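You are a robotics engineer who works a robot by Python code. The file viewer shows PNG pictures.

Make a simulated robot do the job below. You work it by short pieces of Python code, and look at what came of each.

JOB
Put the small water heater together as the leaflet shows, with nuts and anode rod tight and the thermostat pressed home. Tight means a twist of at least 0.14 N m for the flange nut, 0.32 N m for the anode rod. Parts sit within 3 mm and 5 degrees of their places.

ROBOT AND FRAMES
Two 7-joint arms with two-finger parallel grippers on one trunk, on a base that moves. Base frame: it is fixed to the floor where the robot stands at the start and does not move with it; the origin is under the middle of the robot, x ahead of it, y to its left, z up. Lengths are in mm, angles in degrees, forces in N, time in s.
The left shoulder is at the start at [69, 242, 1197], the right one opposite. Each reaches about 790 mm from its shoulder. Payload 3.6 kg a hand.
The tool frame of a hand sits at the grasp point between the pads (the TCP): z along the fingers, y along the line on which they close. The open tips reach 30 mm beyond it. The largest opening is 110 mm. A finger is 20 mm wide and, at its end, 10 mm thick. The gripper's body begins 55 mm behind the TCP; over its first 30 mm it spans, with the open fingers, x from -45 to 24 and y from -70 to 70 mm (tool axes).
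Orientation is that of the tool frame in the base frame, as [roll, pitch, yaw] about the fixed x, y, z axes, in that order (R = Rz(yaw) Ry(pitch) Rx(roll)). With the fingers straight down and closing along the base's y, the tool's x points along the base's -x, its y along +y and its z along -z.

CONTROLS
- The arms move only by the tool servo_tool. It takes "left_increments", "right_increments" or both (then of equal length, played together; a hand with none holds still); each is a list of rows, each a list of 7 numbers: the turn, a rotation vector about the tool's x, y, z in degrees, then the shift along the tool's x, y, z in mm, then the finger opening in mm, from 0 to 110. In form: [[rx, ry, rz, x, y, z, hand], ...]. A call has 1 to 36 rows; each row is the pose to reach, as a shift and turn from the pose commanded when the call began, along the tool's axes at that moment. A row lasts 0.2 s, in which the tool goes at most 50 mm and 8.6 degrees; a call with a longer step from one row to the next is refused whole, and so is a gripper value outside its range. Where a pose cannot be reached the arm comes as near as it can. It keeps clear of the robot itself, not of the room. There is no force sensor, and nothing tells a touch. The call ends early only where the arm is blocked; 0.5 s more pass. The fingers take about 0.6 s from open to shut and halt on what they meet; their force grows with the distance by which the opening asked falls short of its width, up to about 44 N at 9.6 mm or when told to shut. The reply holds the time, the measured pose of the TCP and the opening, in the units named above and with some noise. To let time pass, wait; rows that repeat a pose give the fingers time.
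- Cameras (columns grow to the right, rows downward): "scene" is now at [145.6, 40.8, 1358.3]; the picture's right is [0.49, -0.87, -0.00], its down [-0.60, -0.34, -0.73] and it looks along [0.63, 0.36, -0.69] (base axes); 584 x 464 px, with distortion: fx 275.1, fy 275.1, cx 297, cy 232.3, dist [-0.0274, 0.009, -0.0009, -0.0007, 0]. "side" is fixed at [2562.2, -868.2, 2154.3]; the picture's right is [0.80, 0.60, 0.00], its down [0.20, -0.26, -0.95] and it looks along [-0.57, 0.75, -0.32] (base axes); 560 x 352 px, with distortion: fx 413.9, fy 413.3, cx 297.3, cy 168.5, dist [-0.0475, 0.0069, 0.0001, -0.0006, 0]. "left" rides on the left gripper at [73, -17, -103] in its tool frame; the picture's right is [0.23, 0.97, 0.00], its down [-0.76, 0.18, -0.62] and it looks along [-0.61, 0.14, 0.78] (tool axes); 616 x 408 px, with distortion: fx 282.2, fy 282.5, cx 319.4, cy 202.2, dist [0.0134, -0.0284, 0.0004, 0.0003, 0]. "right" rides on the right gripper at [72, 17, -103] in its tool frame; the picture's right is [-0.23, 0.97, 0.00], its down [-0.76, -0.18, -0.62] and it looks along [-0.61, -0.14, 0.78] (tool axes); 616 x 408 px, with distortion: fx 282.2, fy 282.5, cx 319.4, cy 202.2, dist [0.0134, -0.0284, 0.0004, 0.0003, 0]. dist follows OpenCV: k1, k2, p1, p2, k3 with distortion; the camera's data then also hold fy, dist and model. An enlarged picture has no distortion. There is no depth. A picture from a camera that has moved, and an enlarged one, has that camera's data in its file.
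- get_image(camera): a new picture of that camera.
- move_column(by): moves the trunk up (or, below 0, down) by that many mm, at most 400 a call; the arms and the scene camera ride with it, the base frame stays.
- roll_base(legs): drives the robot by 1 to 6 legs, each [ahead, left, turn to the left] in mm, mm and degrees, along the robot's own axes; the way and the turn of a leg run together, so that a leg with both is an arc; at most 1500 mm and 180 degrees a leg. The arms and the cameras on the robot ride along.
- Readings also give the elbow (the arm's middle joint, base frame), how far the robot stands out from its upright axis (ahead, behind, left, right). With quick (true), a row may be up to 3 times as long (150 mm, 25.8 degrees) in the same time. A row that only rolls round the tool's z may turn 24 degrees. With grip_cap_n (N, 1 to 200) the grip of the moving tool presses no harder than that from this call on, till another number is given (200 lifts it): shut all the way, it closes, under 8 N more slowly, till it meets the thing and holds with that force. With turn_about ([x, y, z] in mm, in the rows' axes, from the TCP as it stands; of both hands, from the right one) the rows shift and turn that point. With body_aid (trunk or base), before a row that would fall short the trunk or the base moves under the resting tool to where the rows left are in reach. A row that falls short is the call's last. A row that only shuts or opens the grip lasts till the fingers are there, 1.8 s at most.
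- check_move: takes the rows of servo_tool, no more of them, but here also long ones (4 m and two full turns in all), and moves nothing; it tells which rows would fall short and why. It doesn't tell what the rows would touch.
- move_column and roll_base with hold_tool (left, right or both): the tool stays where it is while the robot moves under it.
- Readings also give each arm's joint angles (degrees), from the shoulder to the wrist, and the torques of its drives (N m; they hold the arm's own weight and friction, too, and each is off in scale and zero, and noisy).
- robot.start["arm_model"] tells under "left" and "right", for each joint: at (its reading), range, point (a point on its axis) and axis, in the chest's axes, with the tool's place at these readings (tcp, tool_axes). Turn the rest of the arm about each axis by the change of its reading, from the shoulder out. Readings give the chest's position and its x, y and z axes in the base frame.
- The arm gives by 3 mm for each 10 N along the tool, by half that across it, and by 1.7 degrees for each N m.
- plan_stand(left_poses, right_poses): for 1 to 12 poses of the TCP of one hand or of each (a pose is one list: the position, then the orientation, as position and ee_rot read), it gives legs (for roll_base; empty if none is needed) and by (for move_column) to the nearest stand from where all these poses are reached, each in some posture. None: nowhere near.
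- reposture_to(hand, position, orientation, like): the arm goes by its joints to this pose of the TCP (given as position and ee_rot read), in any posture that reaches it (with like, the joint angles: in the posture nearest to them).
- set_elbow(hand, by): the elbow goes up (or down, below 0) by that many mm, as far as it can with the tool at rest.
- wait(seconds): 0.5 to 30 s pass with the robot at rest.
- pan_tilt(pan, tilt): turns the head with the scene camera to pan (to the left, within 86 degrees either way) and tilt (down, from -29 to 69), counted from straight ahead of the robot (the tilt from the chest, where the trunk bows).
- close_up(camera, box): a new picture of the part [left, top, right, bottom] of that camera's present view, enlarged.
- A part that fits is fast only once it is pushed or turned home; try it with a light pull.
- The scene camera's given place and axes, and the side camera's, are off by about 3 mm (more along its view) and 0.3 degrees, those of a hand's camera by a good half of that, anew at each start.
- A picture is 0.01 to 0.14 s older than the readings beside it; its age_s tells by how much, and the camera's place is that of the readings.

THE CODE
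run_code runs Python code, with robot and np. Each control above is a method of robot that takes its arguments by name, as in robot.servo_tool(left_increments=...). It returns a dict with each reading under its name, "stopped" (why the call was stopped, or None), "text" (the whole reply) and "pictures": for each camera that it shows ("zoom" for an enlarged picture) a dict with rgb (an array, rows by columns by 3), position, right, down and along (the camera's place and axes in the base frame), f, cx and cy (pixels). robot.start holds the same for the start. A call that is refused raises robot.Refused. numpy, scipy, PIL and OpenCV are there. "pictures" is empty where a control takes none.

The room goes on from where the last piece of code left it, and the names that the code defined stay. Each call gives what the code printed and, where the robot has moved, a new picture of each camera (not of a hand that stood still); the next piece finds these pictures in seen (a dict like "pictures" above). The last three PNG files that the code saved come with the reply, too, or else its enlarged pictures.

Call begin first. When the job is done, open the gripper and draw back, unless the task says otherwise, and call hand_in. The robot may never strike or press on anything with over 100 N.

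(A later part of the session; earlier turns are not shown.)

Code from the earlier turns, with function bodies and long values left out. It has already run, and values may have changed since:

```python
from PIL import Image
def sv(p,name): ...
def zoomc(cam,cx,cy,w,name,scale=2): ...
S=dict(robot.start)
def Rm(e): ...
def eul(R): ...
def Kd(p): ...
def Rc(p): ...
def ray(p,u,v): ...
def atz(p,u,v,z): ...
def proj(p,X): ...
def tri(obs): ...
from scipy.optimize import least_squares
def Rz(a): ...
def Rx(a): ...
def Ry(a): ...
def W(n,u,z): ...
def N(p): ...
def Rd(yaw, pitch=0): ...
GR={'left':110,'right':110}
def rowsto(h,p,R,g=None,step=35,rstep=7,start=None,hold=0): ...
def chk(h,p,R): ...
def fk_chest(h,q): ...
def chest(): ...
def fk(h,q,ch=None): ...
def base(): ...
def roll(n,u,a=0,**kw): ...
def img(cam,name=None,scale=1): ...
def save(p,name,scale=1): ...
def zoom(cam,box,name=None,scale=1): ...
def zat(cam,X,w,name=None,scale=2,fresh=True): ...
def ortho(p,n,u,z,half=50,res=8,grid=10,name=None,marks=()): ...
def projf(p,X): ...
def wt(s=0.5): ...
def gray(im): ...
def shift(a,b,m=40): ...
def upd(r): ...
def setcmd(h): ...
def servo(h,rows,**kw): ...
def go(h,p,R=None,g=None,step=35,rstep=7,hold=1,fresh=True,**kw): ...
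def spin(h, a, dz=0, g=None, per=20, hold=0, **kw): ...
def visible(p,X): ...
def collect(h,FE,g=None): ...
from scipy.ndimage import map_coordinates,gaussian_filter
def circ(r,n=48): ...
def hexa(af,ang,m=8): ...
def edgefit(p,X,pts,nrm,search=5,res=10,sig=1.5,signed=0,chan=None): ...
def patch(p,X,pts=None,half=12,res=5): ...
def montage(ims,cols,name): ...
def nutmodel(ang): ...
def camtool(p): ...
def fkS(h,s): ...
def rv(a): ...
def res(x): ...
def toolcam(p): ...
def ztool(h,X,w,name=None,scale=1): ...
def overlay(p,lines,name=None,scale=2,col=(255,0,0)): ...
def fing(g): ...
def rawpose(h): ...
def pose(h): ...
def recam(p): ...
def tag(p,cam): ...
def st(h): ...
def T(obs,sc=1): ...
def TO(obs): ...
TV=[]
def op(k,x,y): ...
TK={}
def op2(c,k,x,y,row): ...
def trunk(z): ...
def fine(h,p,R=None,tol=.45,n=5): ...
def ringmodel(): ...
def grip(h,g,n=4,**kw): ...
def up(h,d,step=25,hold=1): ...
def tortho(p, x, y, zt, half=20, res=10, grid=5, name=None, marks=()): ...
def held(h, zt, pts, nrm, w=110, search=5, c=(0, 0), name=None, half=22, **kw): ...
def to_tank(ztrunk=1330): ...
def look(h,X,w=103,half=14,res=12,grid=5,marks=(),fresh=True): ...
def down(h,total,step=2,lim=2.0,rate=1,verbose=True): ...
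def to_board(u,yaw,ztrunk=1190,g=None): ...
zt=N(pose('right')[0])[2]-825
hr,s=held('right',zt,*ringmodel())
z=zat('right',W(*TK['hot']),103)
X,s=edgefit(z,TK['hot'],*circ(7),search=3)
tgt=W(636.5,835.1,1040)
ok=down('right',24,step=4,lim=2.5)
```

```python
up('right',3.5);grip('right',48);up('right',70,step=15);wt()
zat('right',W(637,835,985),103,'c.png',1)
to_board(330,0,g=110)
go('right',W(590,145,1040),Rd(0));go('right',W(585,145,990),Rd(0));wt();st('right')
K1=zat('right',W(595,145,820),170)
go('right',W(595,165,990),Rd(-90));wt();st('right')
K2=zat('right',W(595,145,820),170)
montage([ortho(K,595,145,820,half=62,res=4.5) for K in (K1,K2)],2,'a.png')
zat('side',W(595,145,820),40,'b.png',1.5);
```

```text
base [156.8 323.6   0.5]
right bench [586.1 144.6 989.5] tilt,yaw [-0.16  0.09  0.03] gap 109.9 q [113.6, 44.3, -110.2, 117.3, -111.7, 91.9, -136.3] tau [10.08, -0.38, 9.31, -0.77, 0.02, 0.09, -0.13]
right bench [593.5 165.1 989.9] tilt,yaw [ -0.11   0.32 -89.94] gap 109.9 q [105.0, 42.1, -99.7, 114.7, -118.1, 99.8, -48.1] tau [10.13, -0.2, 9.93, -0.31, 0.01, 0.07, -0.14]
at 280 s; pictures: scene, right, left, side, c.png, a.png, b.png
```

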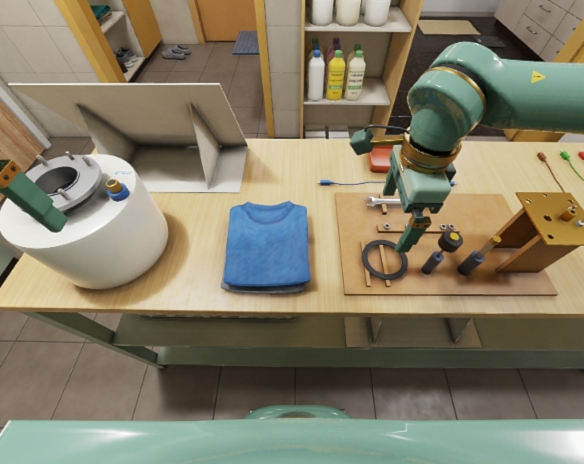

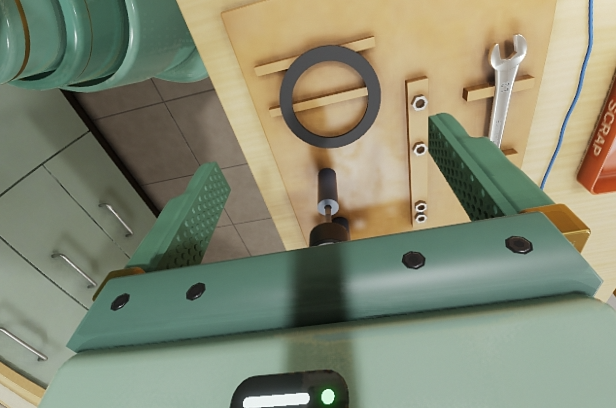

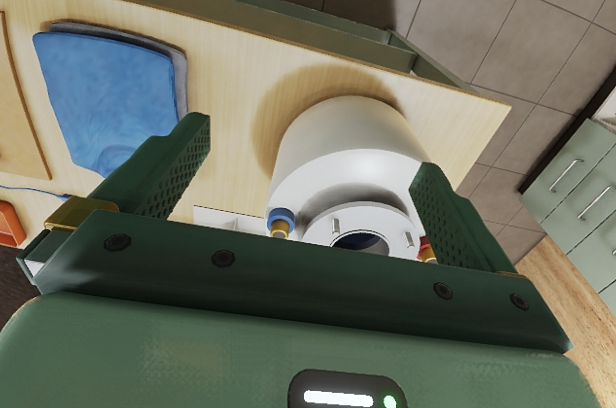

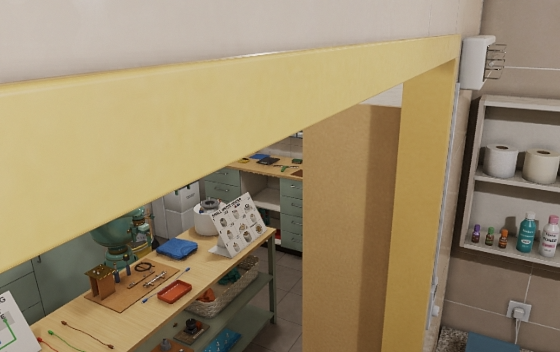

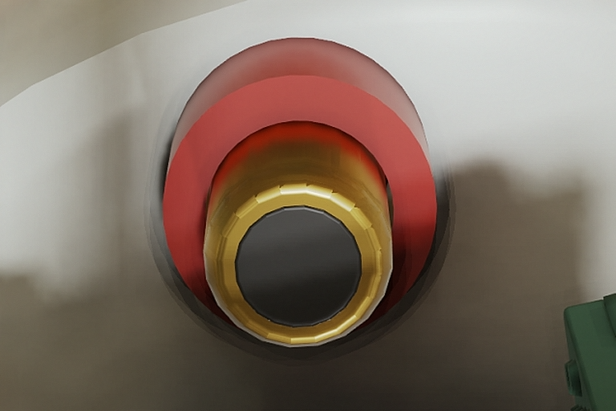

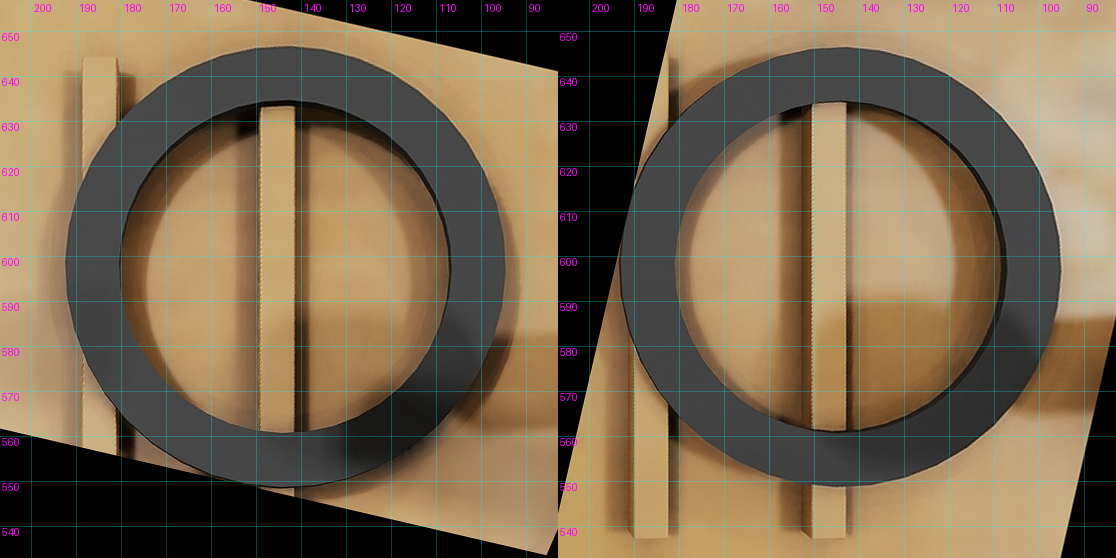

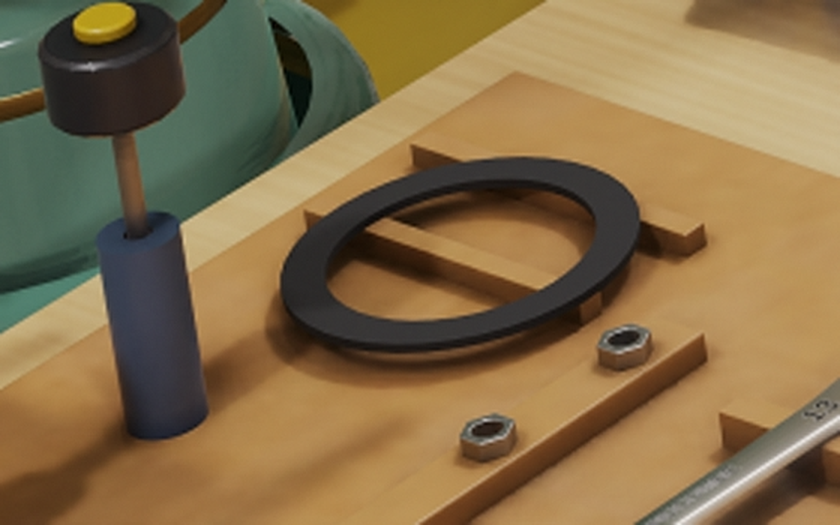

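```python
def fitring(p,X,r0,signed=0,n=72,rng=2.5,chan=None,sel=None,res=10):
    # radial edge search, then robust circle fit; returns centre, radius, points
    R_=r0+rng+4; im=ortho(p,X[0],X[1],X[2],half=R_,res=res,grid=0).astype('float32')
    g=gaussian_filter(im.mean(-1) if chan is None else chan(im),1.2); a=np.arange(n)*2*np.pi/n; rr=np.arange(r0-rng,r0+rng,.05); P=[]
    for t in a:
        if sel is not None and not sel(np.degrees(t)): continue
        pr=map_coordinates(g,[(R_-rr*np.cos(t))*res-.5,(R_-rr*np.sin(t))*res-.5],order=1)
        if pr.min()<1: continue
        d=np.gradient(pr); d=np.abs(d) if not signed else signed*d; k=d.argmax()
        if 1<k<len(rr)-2: P.append([X[0]+rr[k]*np.cos(t),X[1]+rr[k]*np.sin(t)])
    P=np.array(P); s=least_squares(lambda c:np.hypot(P[:,0]-c[0],P[:,1]-c[1])-c[2],[X[0],X[1],r0],loss='cauchy',f_scale=.15)
    return np.array([s.x[0],s.x[1],X[2]]),s.x[2],np.median(np.abs(s.fun)),len(P)
for K in (K1,K2): print(fitring(K,(597.6,143.8,821),48.7,1),fitring(K,(597.6,143.8,821),36.7,-1))
go('right',W(597.6,146,985),Rd(-115));go('right',W(597.6,146,905),Rd(-115),step=20);wt();st('right')
K3=zat('right',W(597.6,143.8,821),230,'a.png',1.5)
print(fitring(K3,(597.6,143.8,821),48.7,1),fitring(K3,(597.6,143.8,821),36.7,-1))
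ortho(K3,597.6,143.8,821,half=55,res=7,name='b.png');
```

```text
(array([597.359, 143.631, 821.   ]), np.float64(48.78329242662324), np.float64(0.08169149729876324), 66) (array([596.841, 143.725, 821.   ]), np.float64(36.26710754051509), np.float64(0.11631431330354047), 69)
(array([597.691, 144.541, 821.   ]), np.float64(48.72248600130122), np.float64(0.0781455812184042), 66) (array([597.787, 145.163, 821.   ]), np.float64(36.17793259850687), np.float64(0.10428110950538994), 72)
right bench [598.4 146.1 905.1] tilt,yaw [   0.06   -0.01 -115.06] gap 109.9 q [92.9, 43.7, -100.9, 111.7, -127.1, 93.2, -22.8] tau [10.25, 0.69, 9.57, 1.35, 0.03, 0.05, -0.11]
(array([598.267, 144.307, 821.   ]), np.float64(48.59964486648949), np.float64(0.05702183926752724), 63) (array([598.832, 145.076, 821.   ]), np.float64(36.02867785134004), np.float64(0.08616391498196663), 63)
at 284 s; pictures: scene, right, side, a.png, b.png
```

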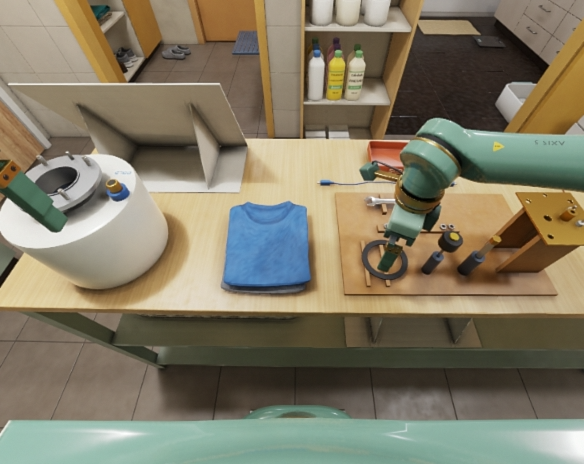

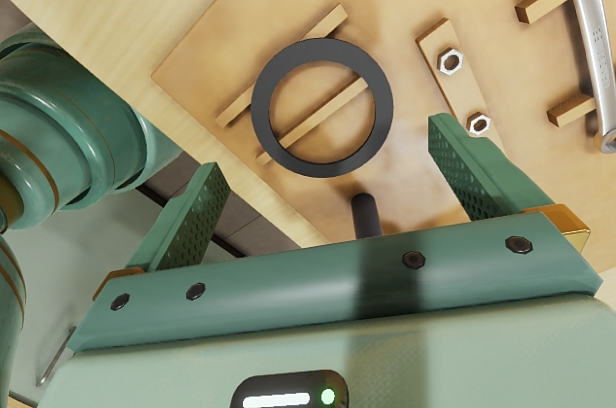

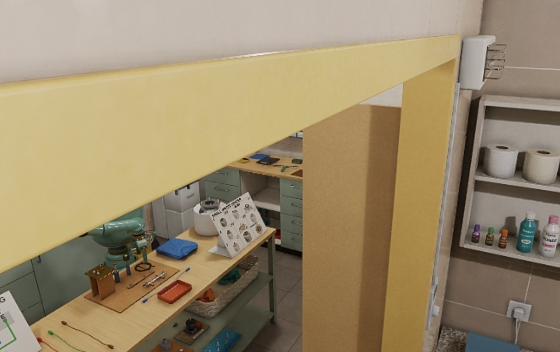

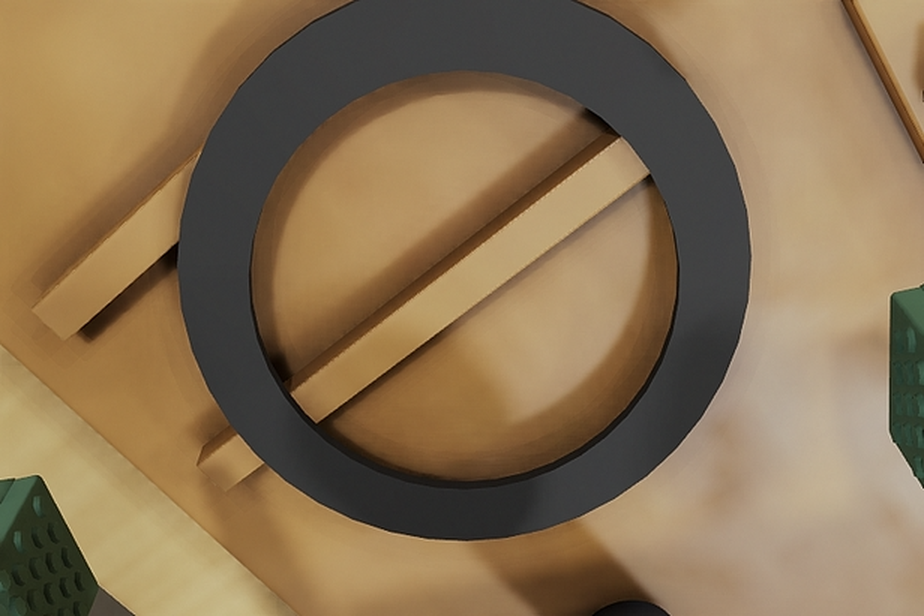

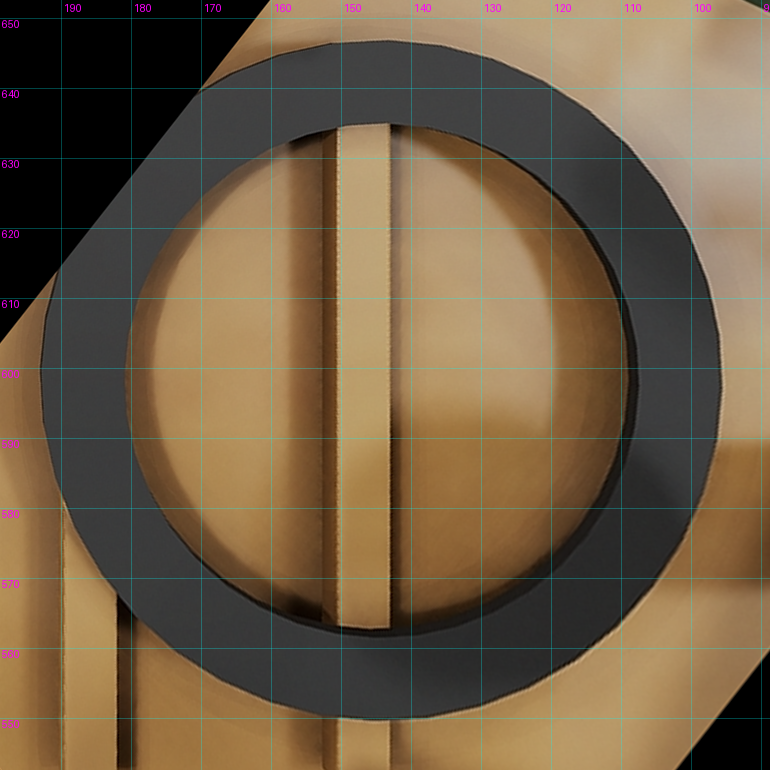

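```python
tgt=W(598.0,143.8,845.3)
go('right',W(598.0,143.8,862),Rd(-115),step=15);print(fine('right',W(598.0,143.8,862),Rd(-115),tol=.6))
go('right',tgt,Rd(-115),step=8);print(fine('right',tgt,Rd(-115),tol=.5))
servo('right',[[0,0,0,0,0,0,104]]*2,grip_cap_n=10)
grip('right',85,n=6,grip_cap_n=10);wt();st('right');zg=N(pose('right')[0])[2]
up('right',20,step=5);wt();st('right')
GZ=zg-819.5
z=ztool('right',(0,0,GZ),300,'a.png',1.5);q=tortho(z,0,0,0)
print(GZ,fitring(q,(0,0,-GZ),49,0),fitring(q,(0,0,-GZ),36.6,0))
zat('side',pose('right')[0]-[0,0,25],40,'b.png',1.5);
```

```text
[ 0.176  0.176 -0.273]
[ 0.463  0.267 -0.738]
right bench [598.7 144.3 844.8] tilt,yaw [  -0.17   -0.02 -115.34] gap 97.3 q [85.6, 42.0, -102.6, 106.8, -130.8, 86.7, -21.1] tau [10.17, 0.47, 9.13, 2.21, 0.01, 0.03, -0.15]
right bench [599.  144.7 865.2] tilt,yaw [  -0.14    0.03 -115.37] gap 97.3 q [88.0, 42.7, -102.0, 108.6, -129.6, 88.9, -21.6] tau [9.94, 0.13, 9.74, 1.92, 0.02, 0.02, -0.08]
25.32768742117412 (array([  1.183,  -0.04 , -25.328]), np.float64(49.50471543419518), np.float64(0.09457956903090547), 63) (array([ -0.124,   0.224, -25.328]), np.float64(36.273086390518), np.float64(0.11524046063295401), 72)
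at 295 s; pictures: scene, right, side, a.png, b.png
```

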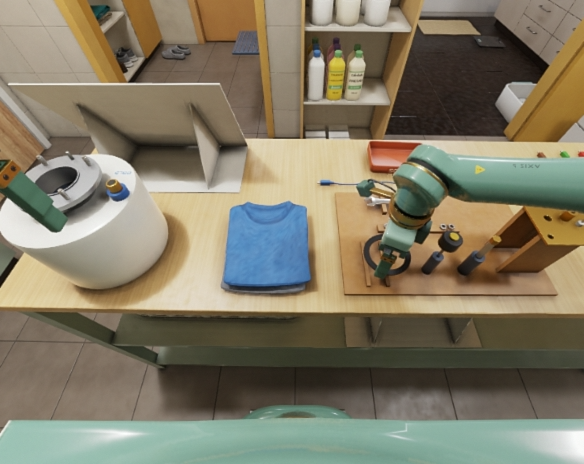

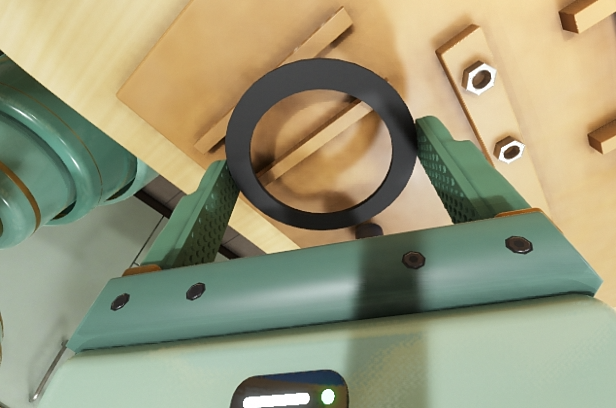

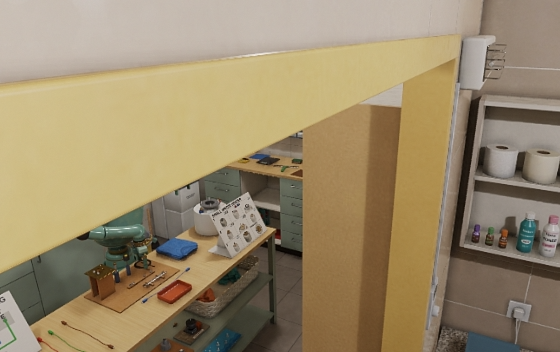

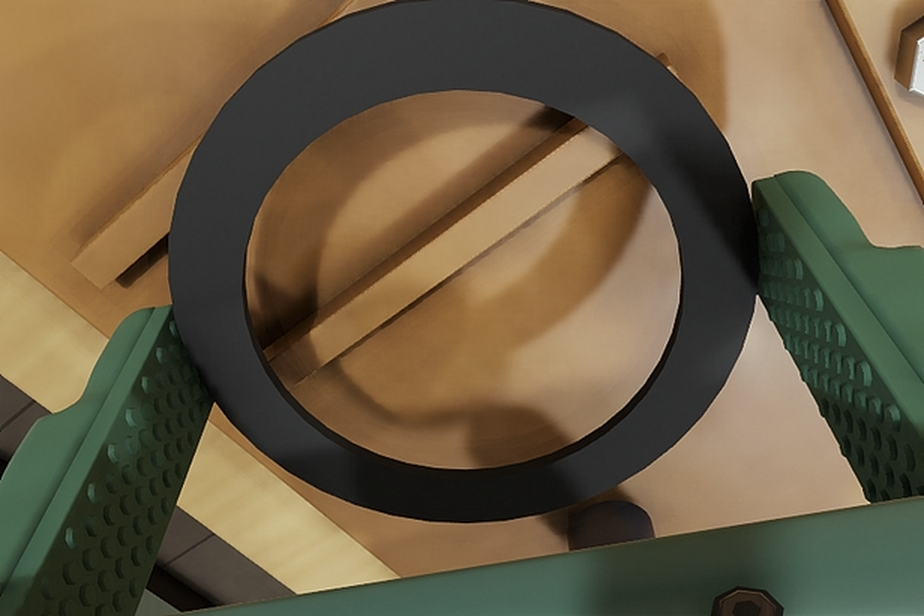

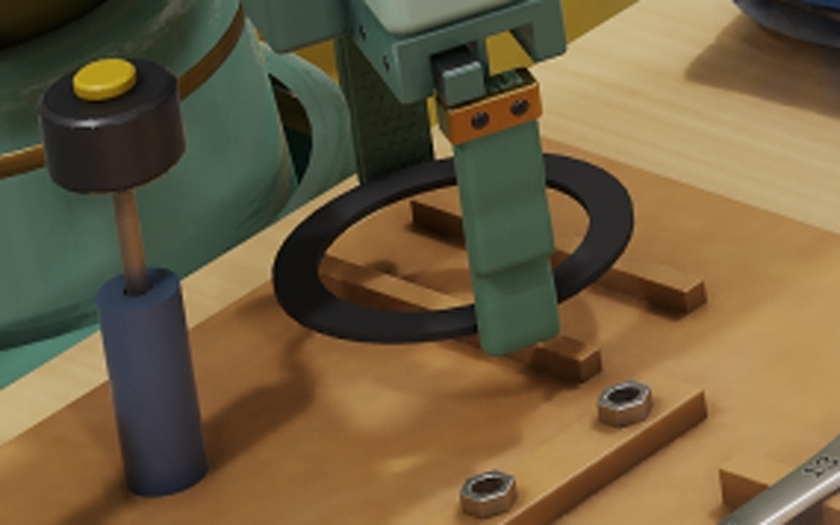

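```python
def edgepts(p,X,r0,signed,n=120,rng=3,res=8):
    R_=r0+rng+4; im=ortho(p,X[0],X[1],X[2],half=R_,res=res,grid=0).astype('float32'); g=gaussian_filter(im.mean(-1),1.0)
    rr=np.arange(r0-rng,r0+rng,.05);P=[]
    for t in np.arange(n)*2*np.pi/n:
        pr=map_coordinates(g,[(R_-rr*np.cos(t))*res-.5,(R_-rr*np.sin(t))*res-.5],order=1)
        if pr.min()<1: continue
        d=signed*np.gradient(pr);k=d.argmax()
        if 1<k<len(rr)-2 and d[k]>.6: P.append([X[0]+rr[k]*np.cos(t),X[1]+rr[k]*np.sin(t),X[2]])
    return np.array(P)
def fitgasket(q,X):
    Po=edgepts(q,X,49,1);Pi=edgepts(q,X,36.6,-1);c=N(q['position'])
    def rad(P,x,dz):
        nn=np.array([x[3],x[4],1]);nn/=np.linalg.norm(nn);o=x[:3]-nn*dz;w=P-c
        Y=c+w*(((o-c)@nn)/(w@nn))[:,None];return np.linalg.norm(Y-o,axis=1)
    f=lambda x:np.r_[np.minimum(rad(Po,x,0),rad(Po,x,x[6]))-48.9,np.maximum(rad(Pi,x,0),rad(Pi,x,x[6]))-x[5]]
    s=least_squares(f,[*X,0,0,36.6,3],loss='cauchy',f_scale=.15);return s.x,np.median(abs(s.fun))
print(fitgasket(K3,(597.8,143.8,820)))
z=ztool('right',(0,0,GZ),330);q=tortho(z,0,0,0);print(fitgasket(q,(0.5,0,-24.5)))
go('right',W(599,160,1060),None,step=20)
to_tank()
go('right',W(636.5,742,1140),Rd(0),rstep=6);go('right',W(636.5,742,1075),Rd(0),step=20);wt();st('right')
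z=ztool('right',(0,0,GZ),330);q=tortho(z,0,0,0);gx,e=fitgasket(q,(0.5,0,-24.5));print(gx,e)
save(z,'a.png',1.5)
```

```text
(array([597.896, 143.839, 819.69 ,  -0.001,   0.001,  36.912,   2.923]), np.float64(0.04220278430785385))
(array([  0.483,  -0.152, -24.093,  -0.003,  -0.008,  36.927,   2.937]), np.float64(0.04193886584086215))
go: off by [-2.9  0.2 -1.7] 
base [148.5 896.1   0.5]
right bench [ 636.3  741.5 1074.1] tilt,yaw [ 0.28  0.01 -0.03] gap 97.3 q [99.1, 30.4, -111.0, 91.0, -109.3, 85.4, -145.7] tau [12.54, 0.23, 9.87, -0.58, 0.03, 0.07, -0.1]
[  0.492  -0.145 -24.14   -0.003  -0.007  36.928   2.862] 0.048487650848279884
at 312 s; pictures: scene, right, left, side, a.png
```

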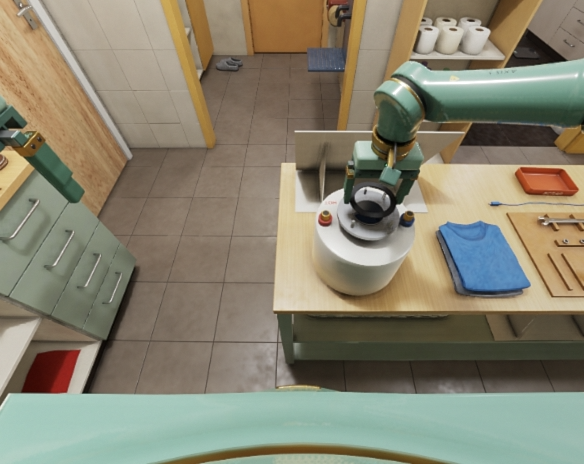

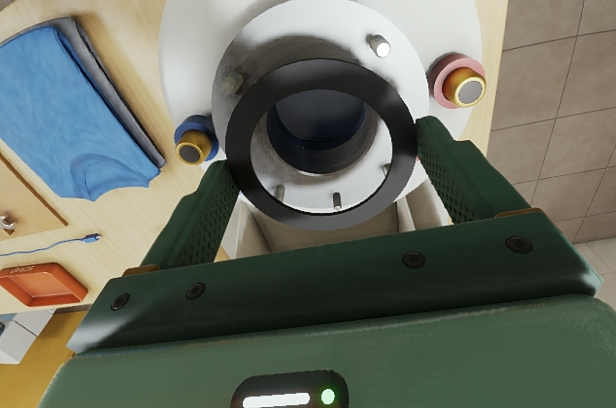

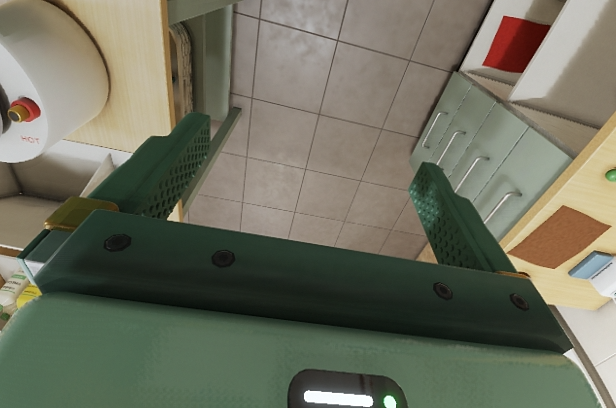

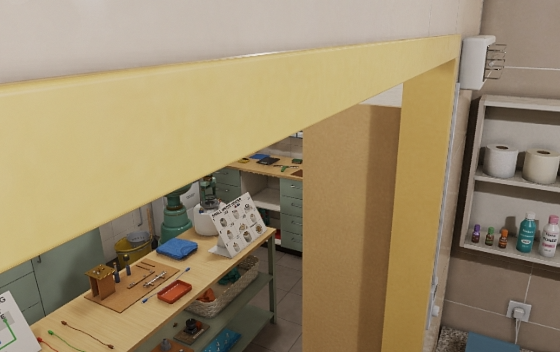

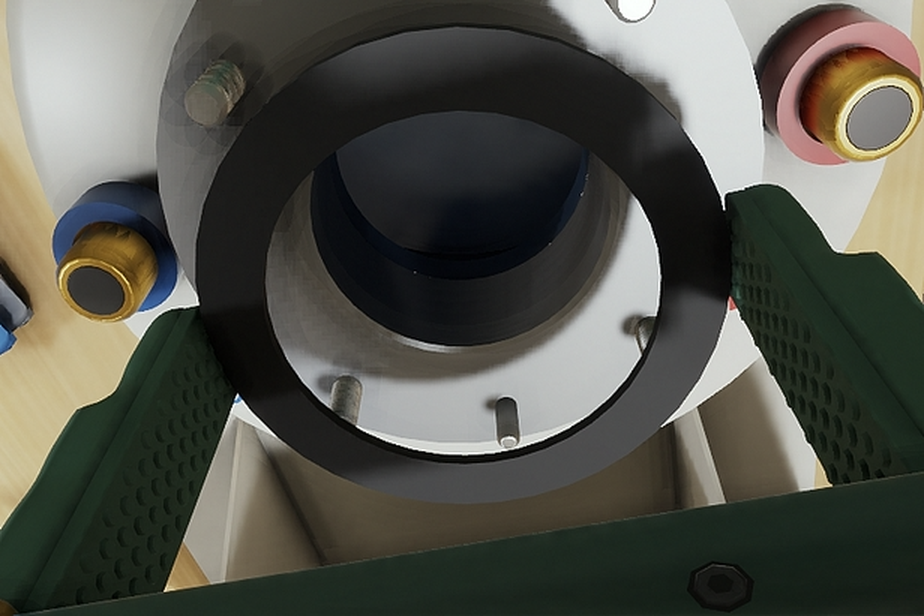

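```python
for f,zz in TV: print(fitring(zz,TK['mouth'],33.8,1,rng=1.5))
def mouth(z,sel=lambda a:a<100 or a>260): return fitring(z,TK['mouth'],33.8,1,rng=2.5,sel=sel,n=120)
print('now',mouth(z,lambda a:a<80 or a>280))
go('right',W(636.3,742,1050),Rd(0),step=10);wt();st('right')
z=ztool('right',(0,0,35),260);m=mouth(z);print(m)
ortho(z,636.5,742,1007.6,half=52,res=8,name='a.png',marks=[(m[0][0],m[0][1],m[1])]);
```

```text
(array([ 636.629,  741.764, 1007.6  ]), np.float64(33.92225187435977), np.float64(0.035306129515678464), 72)
(array([ 636.449,  742.147, 1007.6  ]), np.float64(33.934612416166914), np.float64(0.03278425605756041), 72)
(array([ 636.923,  742.63 , 1007.6  ]), np.float64(33.918781036747916), np.float64(0.031041044987929922), 72)
(array([ 635.928,  742.52 , 1007.6  ]), np.float64(33.82453134206371), np.float64(0.042971912811289315), 72)
now (array([ 636.955,  741.33 , 1007.6  ]), np.float64(34.13381068355156), np.float64(0.03277390451633977), 53)
right bench [ 636.2  742.6 1050.1] tilt,yaw [-0.3   0.09  0.  ] gap 97.3 q [96.5, 29.3, -111.8, 89.6, -110.6, 83.4, -144.6] tau [12.41, 0.37, 9.69, -0.41, 0.04, 0.07, -0.15]
(array([ 637.197,  741.261, 1007.6  ]), np.float64(34.178162695545936), np.float64(0.031115930570098982), 66)
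at 314 s; pictures: scene, right, side, a.png
```

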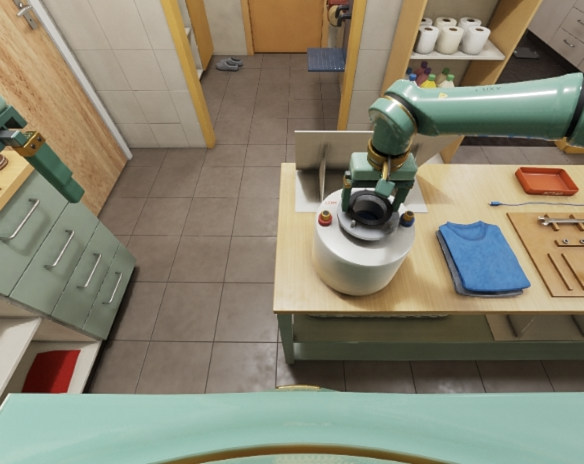

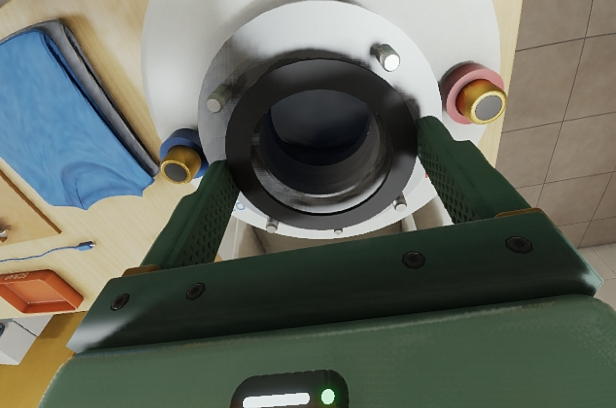

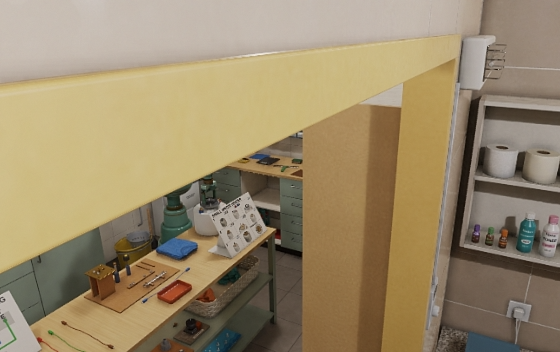

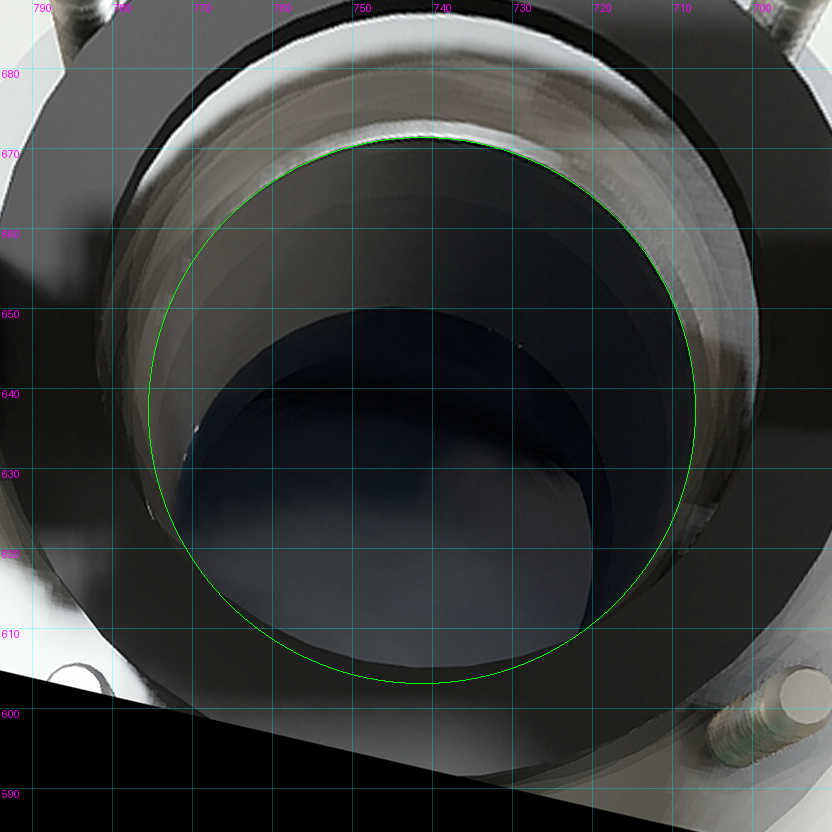

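```python
def mouth3(z,sel=lambda a:a<100 or a>260):
    X,r_,e,n=fitring(z,TK['mouth'],33.9,1,rng=2.5,sel=sel,n=120);c=N(z['position']);return c+(X-c)*33.89/r_
def intool(z,X):
    t,R=z['tool'];a=R.T@(W(*X)-t);return np.array([-a[0],a[1],a[2]])
M=mouth3(z);print(M,intool(z,M))
tgt=W(M[0]-.5,M[1]+.15,M[2]+31.5)
go('right',tgt,Rd(0),step=5);print(fine('right',tgt,Rd(0),tol=.35))
for i in range(5):
    wt();z=ztool('right',(0,0,30),260);M=mouth3(z);a=intool(z,M);print(M,a)
    e=a[:2]-np.array([.5,-.15])
    if np.linalg.norm(e)<.35: break
    servo('right',[[0,0,0,-e[0]*.8,e[1]*.8,0,GR['right']]]*2)
st('right');save(z,'a.png',1.5)
```

```text
[ 636.571  741.416 1008.832] [ 0.389 -1.003 41.229]
[-0.034 -0.05   0.274]
[ 636.692  742.228 1008.916] [ 0.843  0.05  31.682]
[ 636.731  742.243 1008.956] [ 0.877  0.037 31.643]
[ 636.317  741.744 1008.608] [ 0.486 -0.116 31.198]
right bench [ 635.9  742.  1039.8] tilt,yaw [-0.19  0.13  0.02] gap 97.3 q [95.3, 29.2, -112.0, 89.1, -111.0, 82.3, -144.3] tau [11.89, 0.09, 9.51, -0.58, 0.02, 0.05, -0.07]
at 317 s; pictures: scene, right, side, a.png
```

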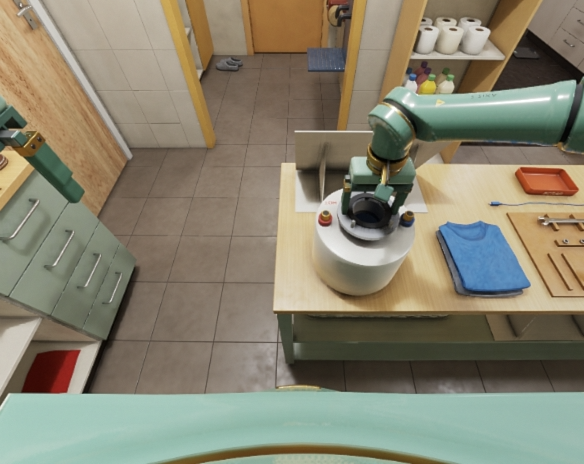

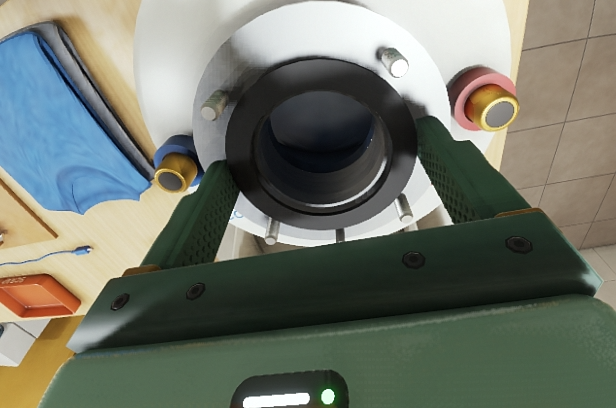

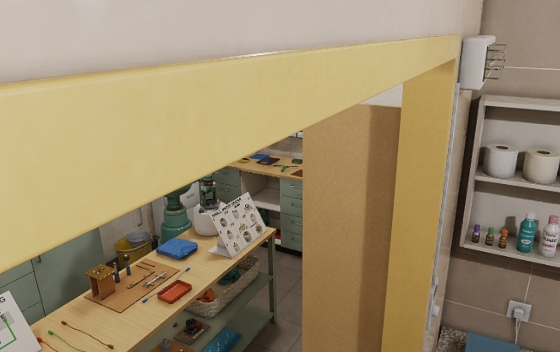

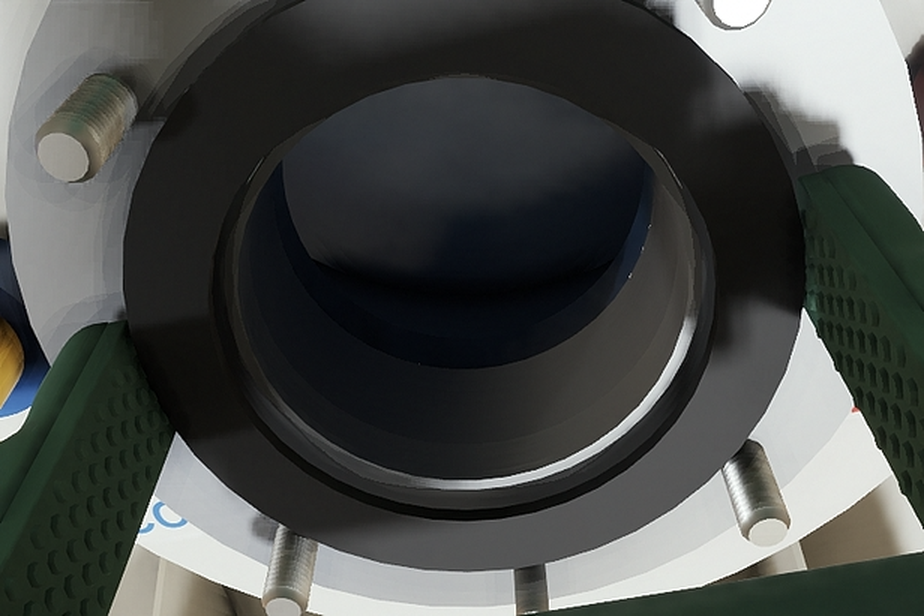

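```python
down('right',6,step=1,lim=1.3)
wt();z=ztool('right',(0,0,30),260);M=mouth3(z);print(M,intool(z,M))
up('right',1)
wt();z=ztool('right',(0,0,30),260);M=mouth3(z);a=intool(z,M);print(M,a)
if np.linalg.norm(a[:2]-[.5,-.15])<.8:
    grip('right',104);up('right',60,step=10);wt()
    z=zat('right',W(636.5,742,1008),260);print(fitgasket(z,(636.5,742,1009.5)),mouth3(z,None))
    ortho(z,636.5,742,1009,half=54,res=7,name='a.png')
    zat('side',W(637,742,1010),30,'b.png',1.5)
```

```text
cmd 1038.8 [ 636.8  742.  1039.9] lag 1.1 97.3 [12.04, -0.33, 9.57, -0.17]
 cmd 1037.8 [ 637.1  742.4 1039.2] lag 1.4 97.3 [11.98, -0.3, 9.33, -0.33]
[ 636.957  741.881 1009.046] [-0.419 -0.317 30.123]
[ 636.067  741.901 1008.515] [-0.947 -1.436 30.738]
at 320 s; pictures: scene, side, 580_zoom.png, 584_zoom.png
```

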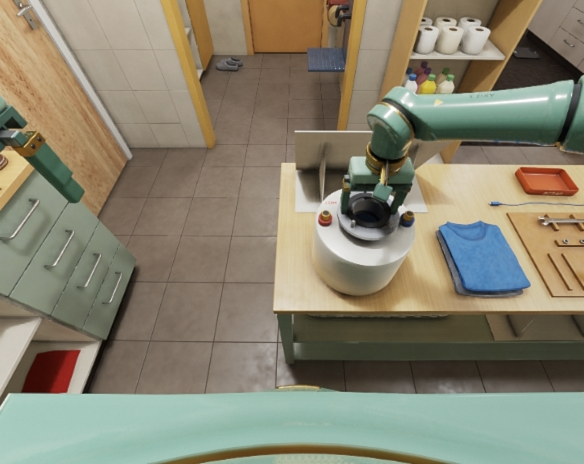

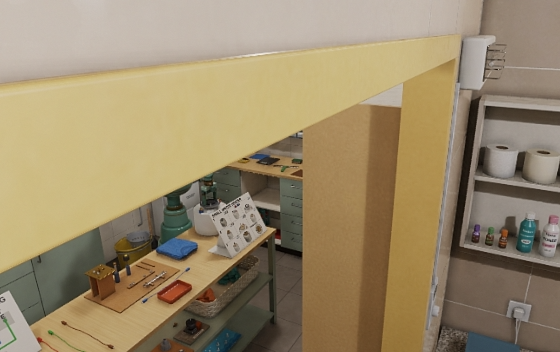

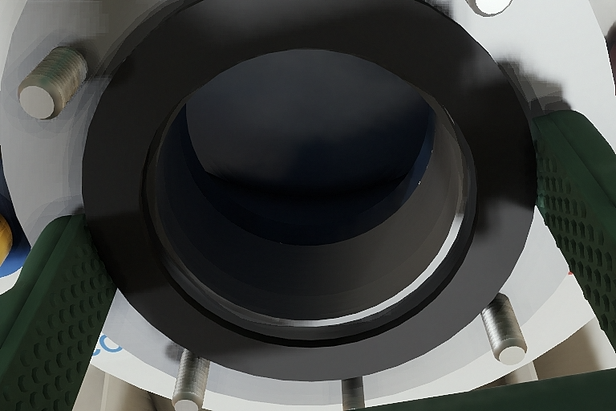

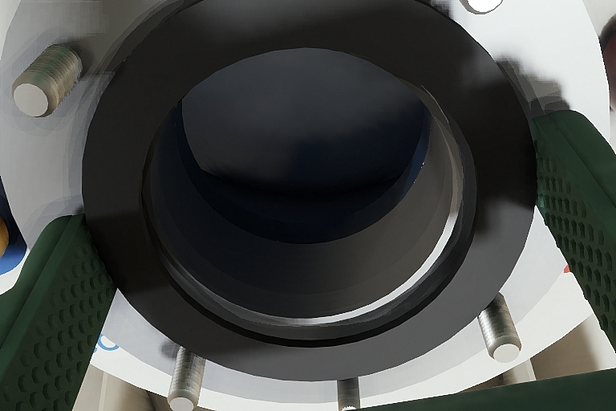

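```python
def vservo(meas,want,tol=.4,ztol=.7,n=10,gain=.7):
    for i in range(n):
        wt(); a=meas(); e=a-np.array(want); print('  vs',a.round(2))
        if np.linalg.norm(e[:2])<tol and abs(e[2])<ztol: return True
        k=gain if np.linalg.norm(e)<2.5 else 1
        servo('right',[[0,0,0,-e[0]*k,e[1]*k,e[2]*k,GR['right']]]*2)
    return False
def mm():
    z=ztool('right',(0,0,30),260);return intool(z,mouth3(z))
ok=vservo(mm,(.5,-.15,29.0),tol=.45,ztol=.6);st('right')
if ok:
    grip('right',104);up('right',60,step=10);wt()
    z=zat('right',W(636.5,742,1008),260);print(fitgasket(z,(636.5,742,1009.5)),mouth3(z,None))
    ortho(z,636.5,742,1009,half=54,res=7,name='a.png')
    zat('side',W(637,742,1010),30,'b.png',1.5)
```

```text
vs [-0.91 -1.43 30.66]
  vs [ 0.71  0.55 29.14]
  vs [ 0.44  0.36 28.82]
  vs [ 0.31  0.39 28.74]
  vs [ 0.85 -0.72 29.33]
  vs [ 0.4   0.19 28.74]
right bench [ 636.3  741.8 1037.8] tilt,yaw [-0.26  0.09 -0.04] gap 97.3 q [95.1, 29.1, -112.1, 88.9, -111.1, 82.1, -144.2] tau [12.06, 0.24, 9.53, -0.3, 0.02, 0.06, -0.12]
(array([ 636.802,  741.282, 1008.977,   -0.008,    0.002,   36.558,    2.188]), np.float64(0.06572914494046245)) [ 636.298  741.631 1008.739]
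at 329 s; pictures: scene, right, side, a.png, b.png
```

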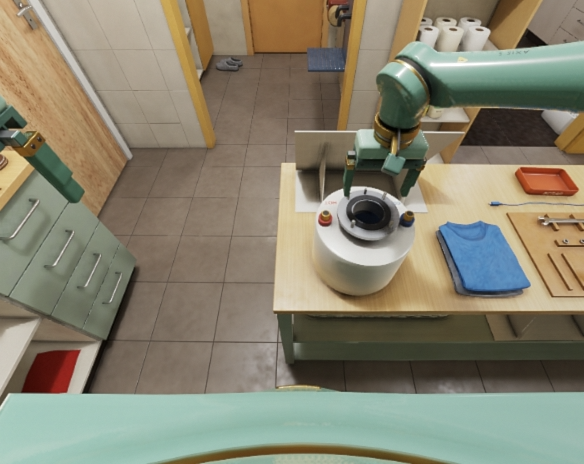

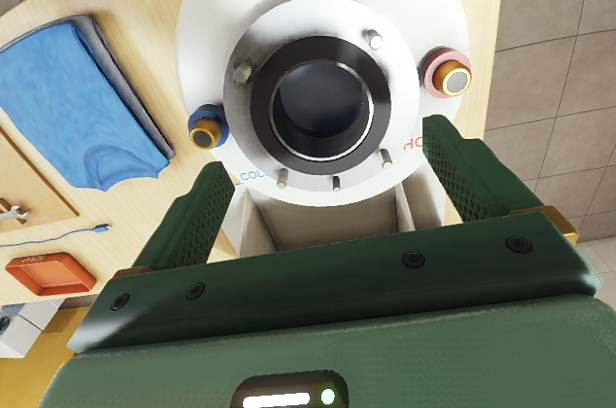

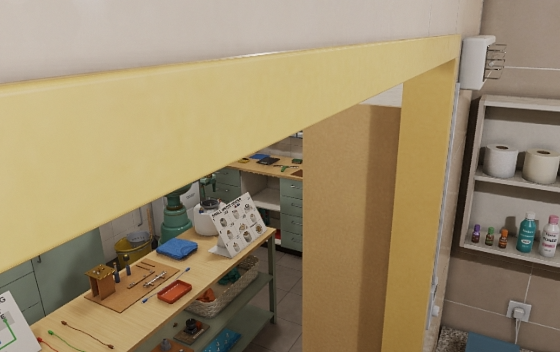

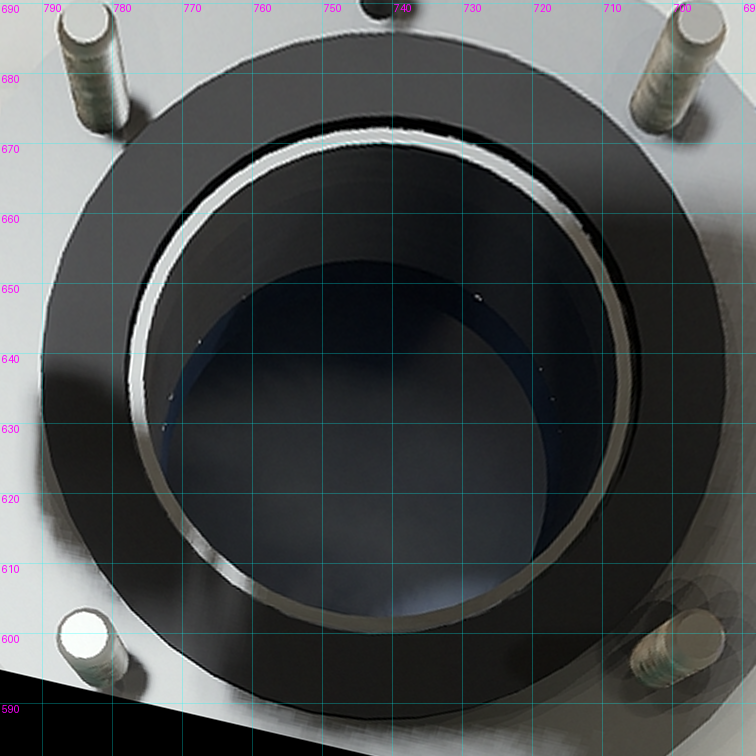

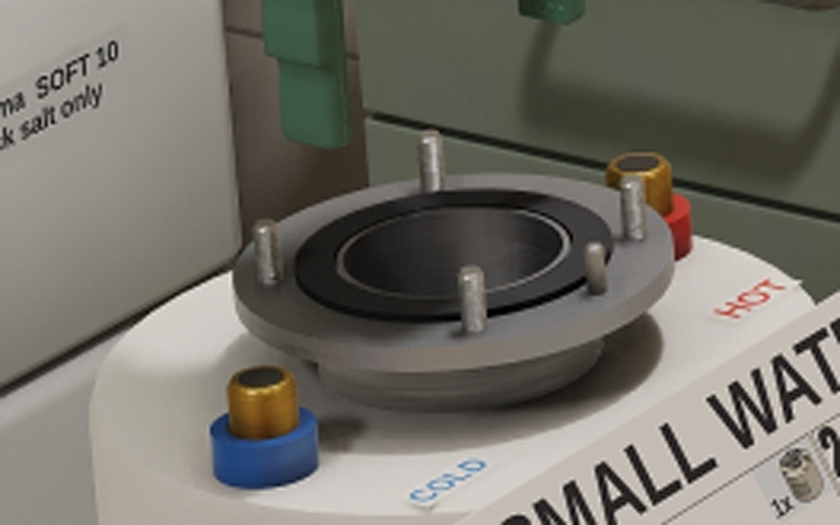

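```python
go('right',W(620,720,1200),Rd(-90))
st('left');print(base())
VP=(625,975,1105);VR=Rd(-90,55)
chk('left',W(560,1100,1230),VR)
r=chk('left',W(*VP),VR)
```

```text
left bench [ 475.9 1222.5 1260.2] tilt,yaw [-0.05 -0.51  0.35] gap 109.8 q [107.8, 74.2, -81.4, 125.9, 156.4, -133.8, 103.9] tau [8.77, -3.63, 6.32, -0.88, 0.02, 0.07, -0.05]
(np.float64(148.58891867136302), np.float64(895.8454628160345), 0.5)
every row is in reach
every row is in reach
at 332 s; pictures: scene, right, side
```

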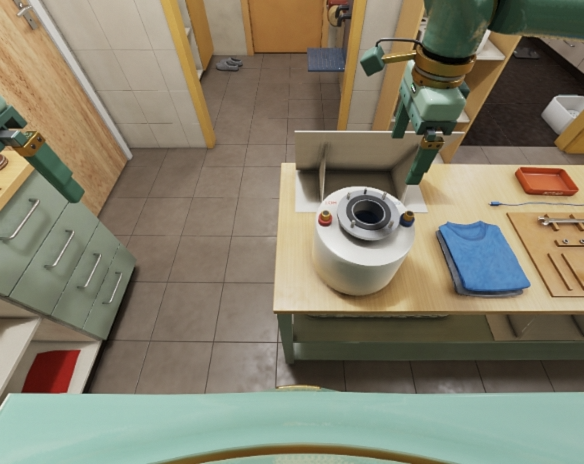

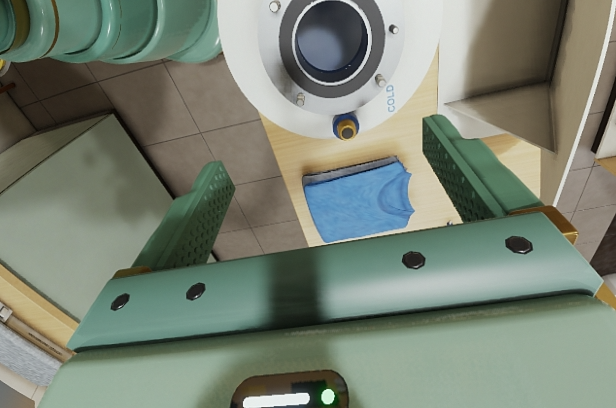

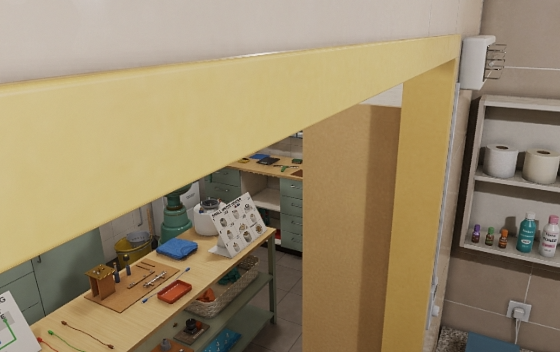

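```python
go('left',W(580,1080,1230),VR);st('left');print(N(S['left_elbow']))
go('left',W(*VP),VR);wt();st('left');print(N(S['left_elbow']),S['stands out'])
def flip(p,name,scale=1):
    im=Image.fromarray(np.array(p['rgb']).astype('uint8')[::-1,::-1].copy())
    if scale!=1: im=im.resize((int(im.width*scale),int(im.height*scale)),Image.LANCZOS)
    im.save(name)
flip(zat('left',W(636,742,1015),150),'a.png',1.5)
```

```text
left bench [ 579.  1079.8 1230.3] tilt,yaw [ -0.34 -54.82 -89.93] gap 109.8 q [67.6, 60.1, -55.4, 106.0, 146.5, -81.5, -28.6] tau [12.25, 4.8, 7.77, 1.69, 0.68, 0.67, 0.01]
[ 351.105 1394.565 1268.9  ]
left bench [ 626.9  973.9 1104.7] tilt,yaw [  0.15 -54.91 -89.88] gap 109.8 q [59.5, 39.8, -62.5, 93.1, 126.0, -68.1, -36.2] tau [14.53, 3.16, 7.72, 3.08, 0.67, 0.56, -0.06]
[ 403.392 1316.979 1200.3  ] [549.0, 297.0, 499.0, 478.0]
at 338 s; pictures: scene, left, side, a.png
```

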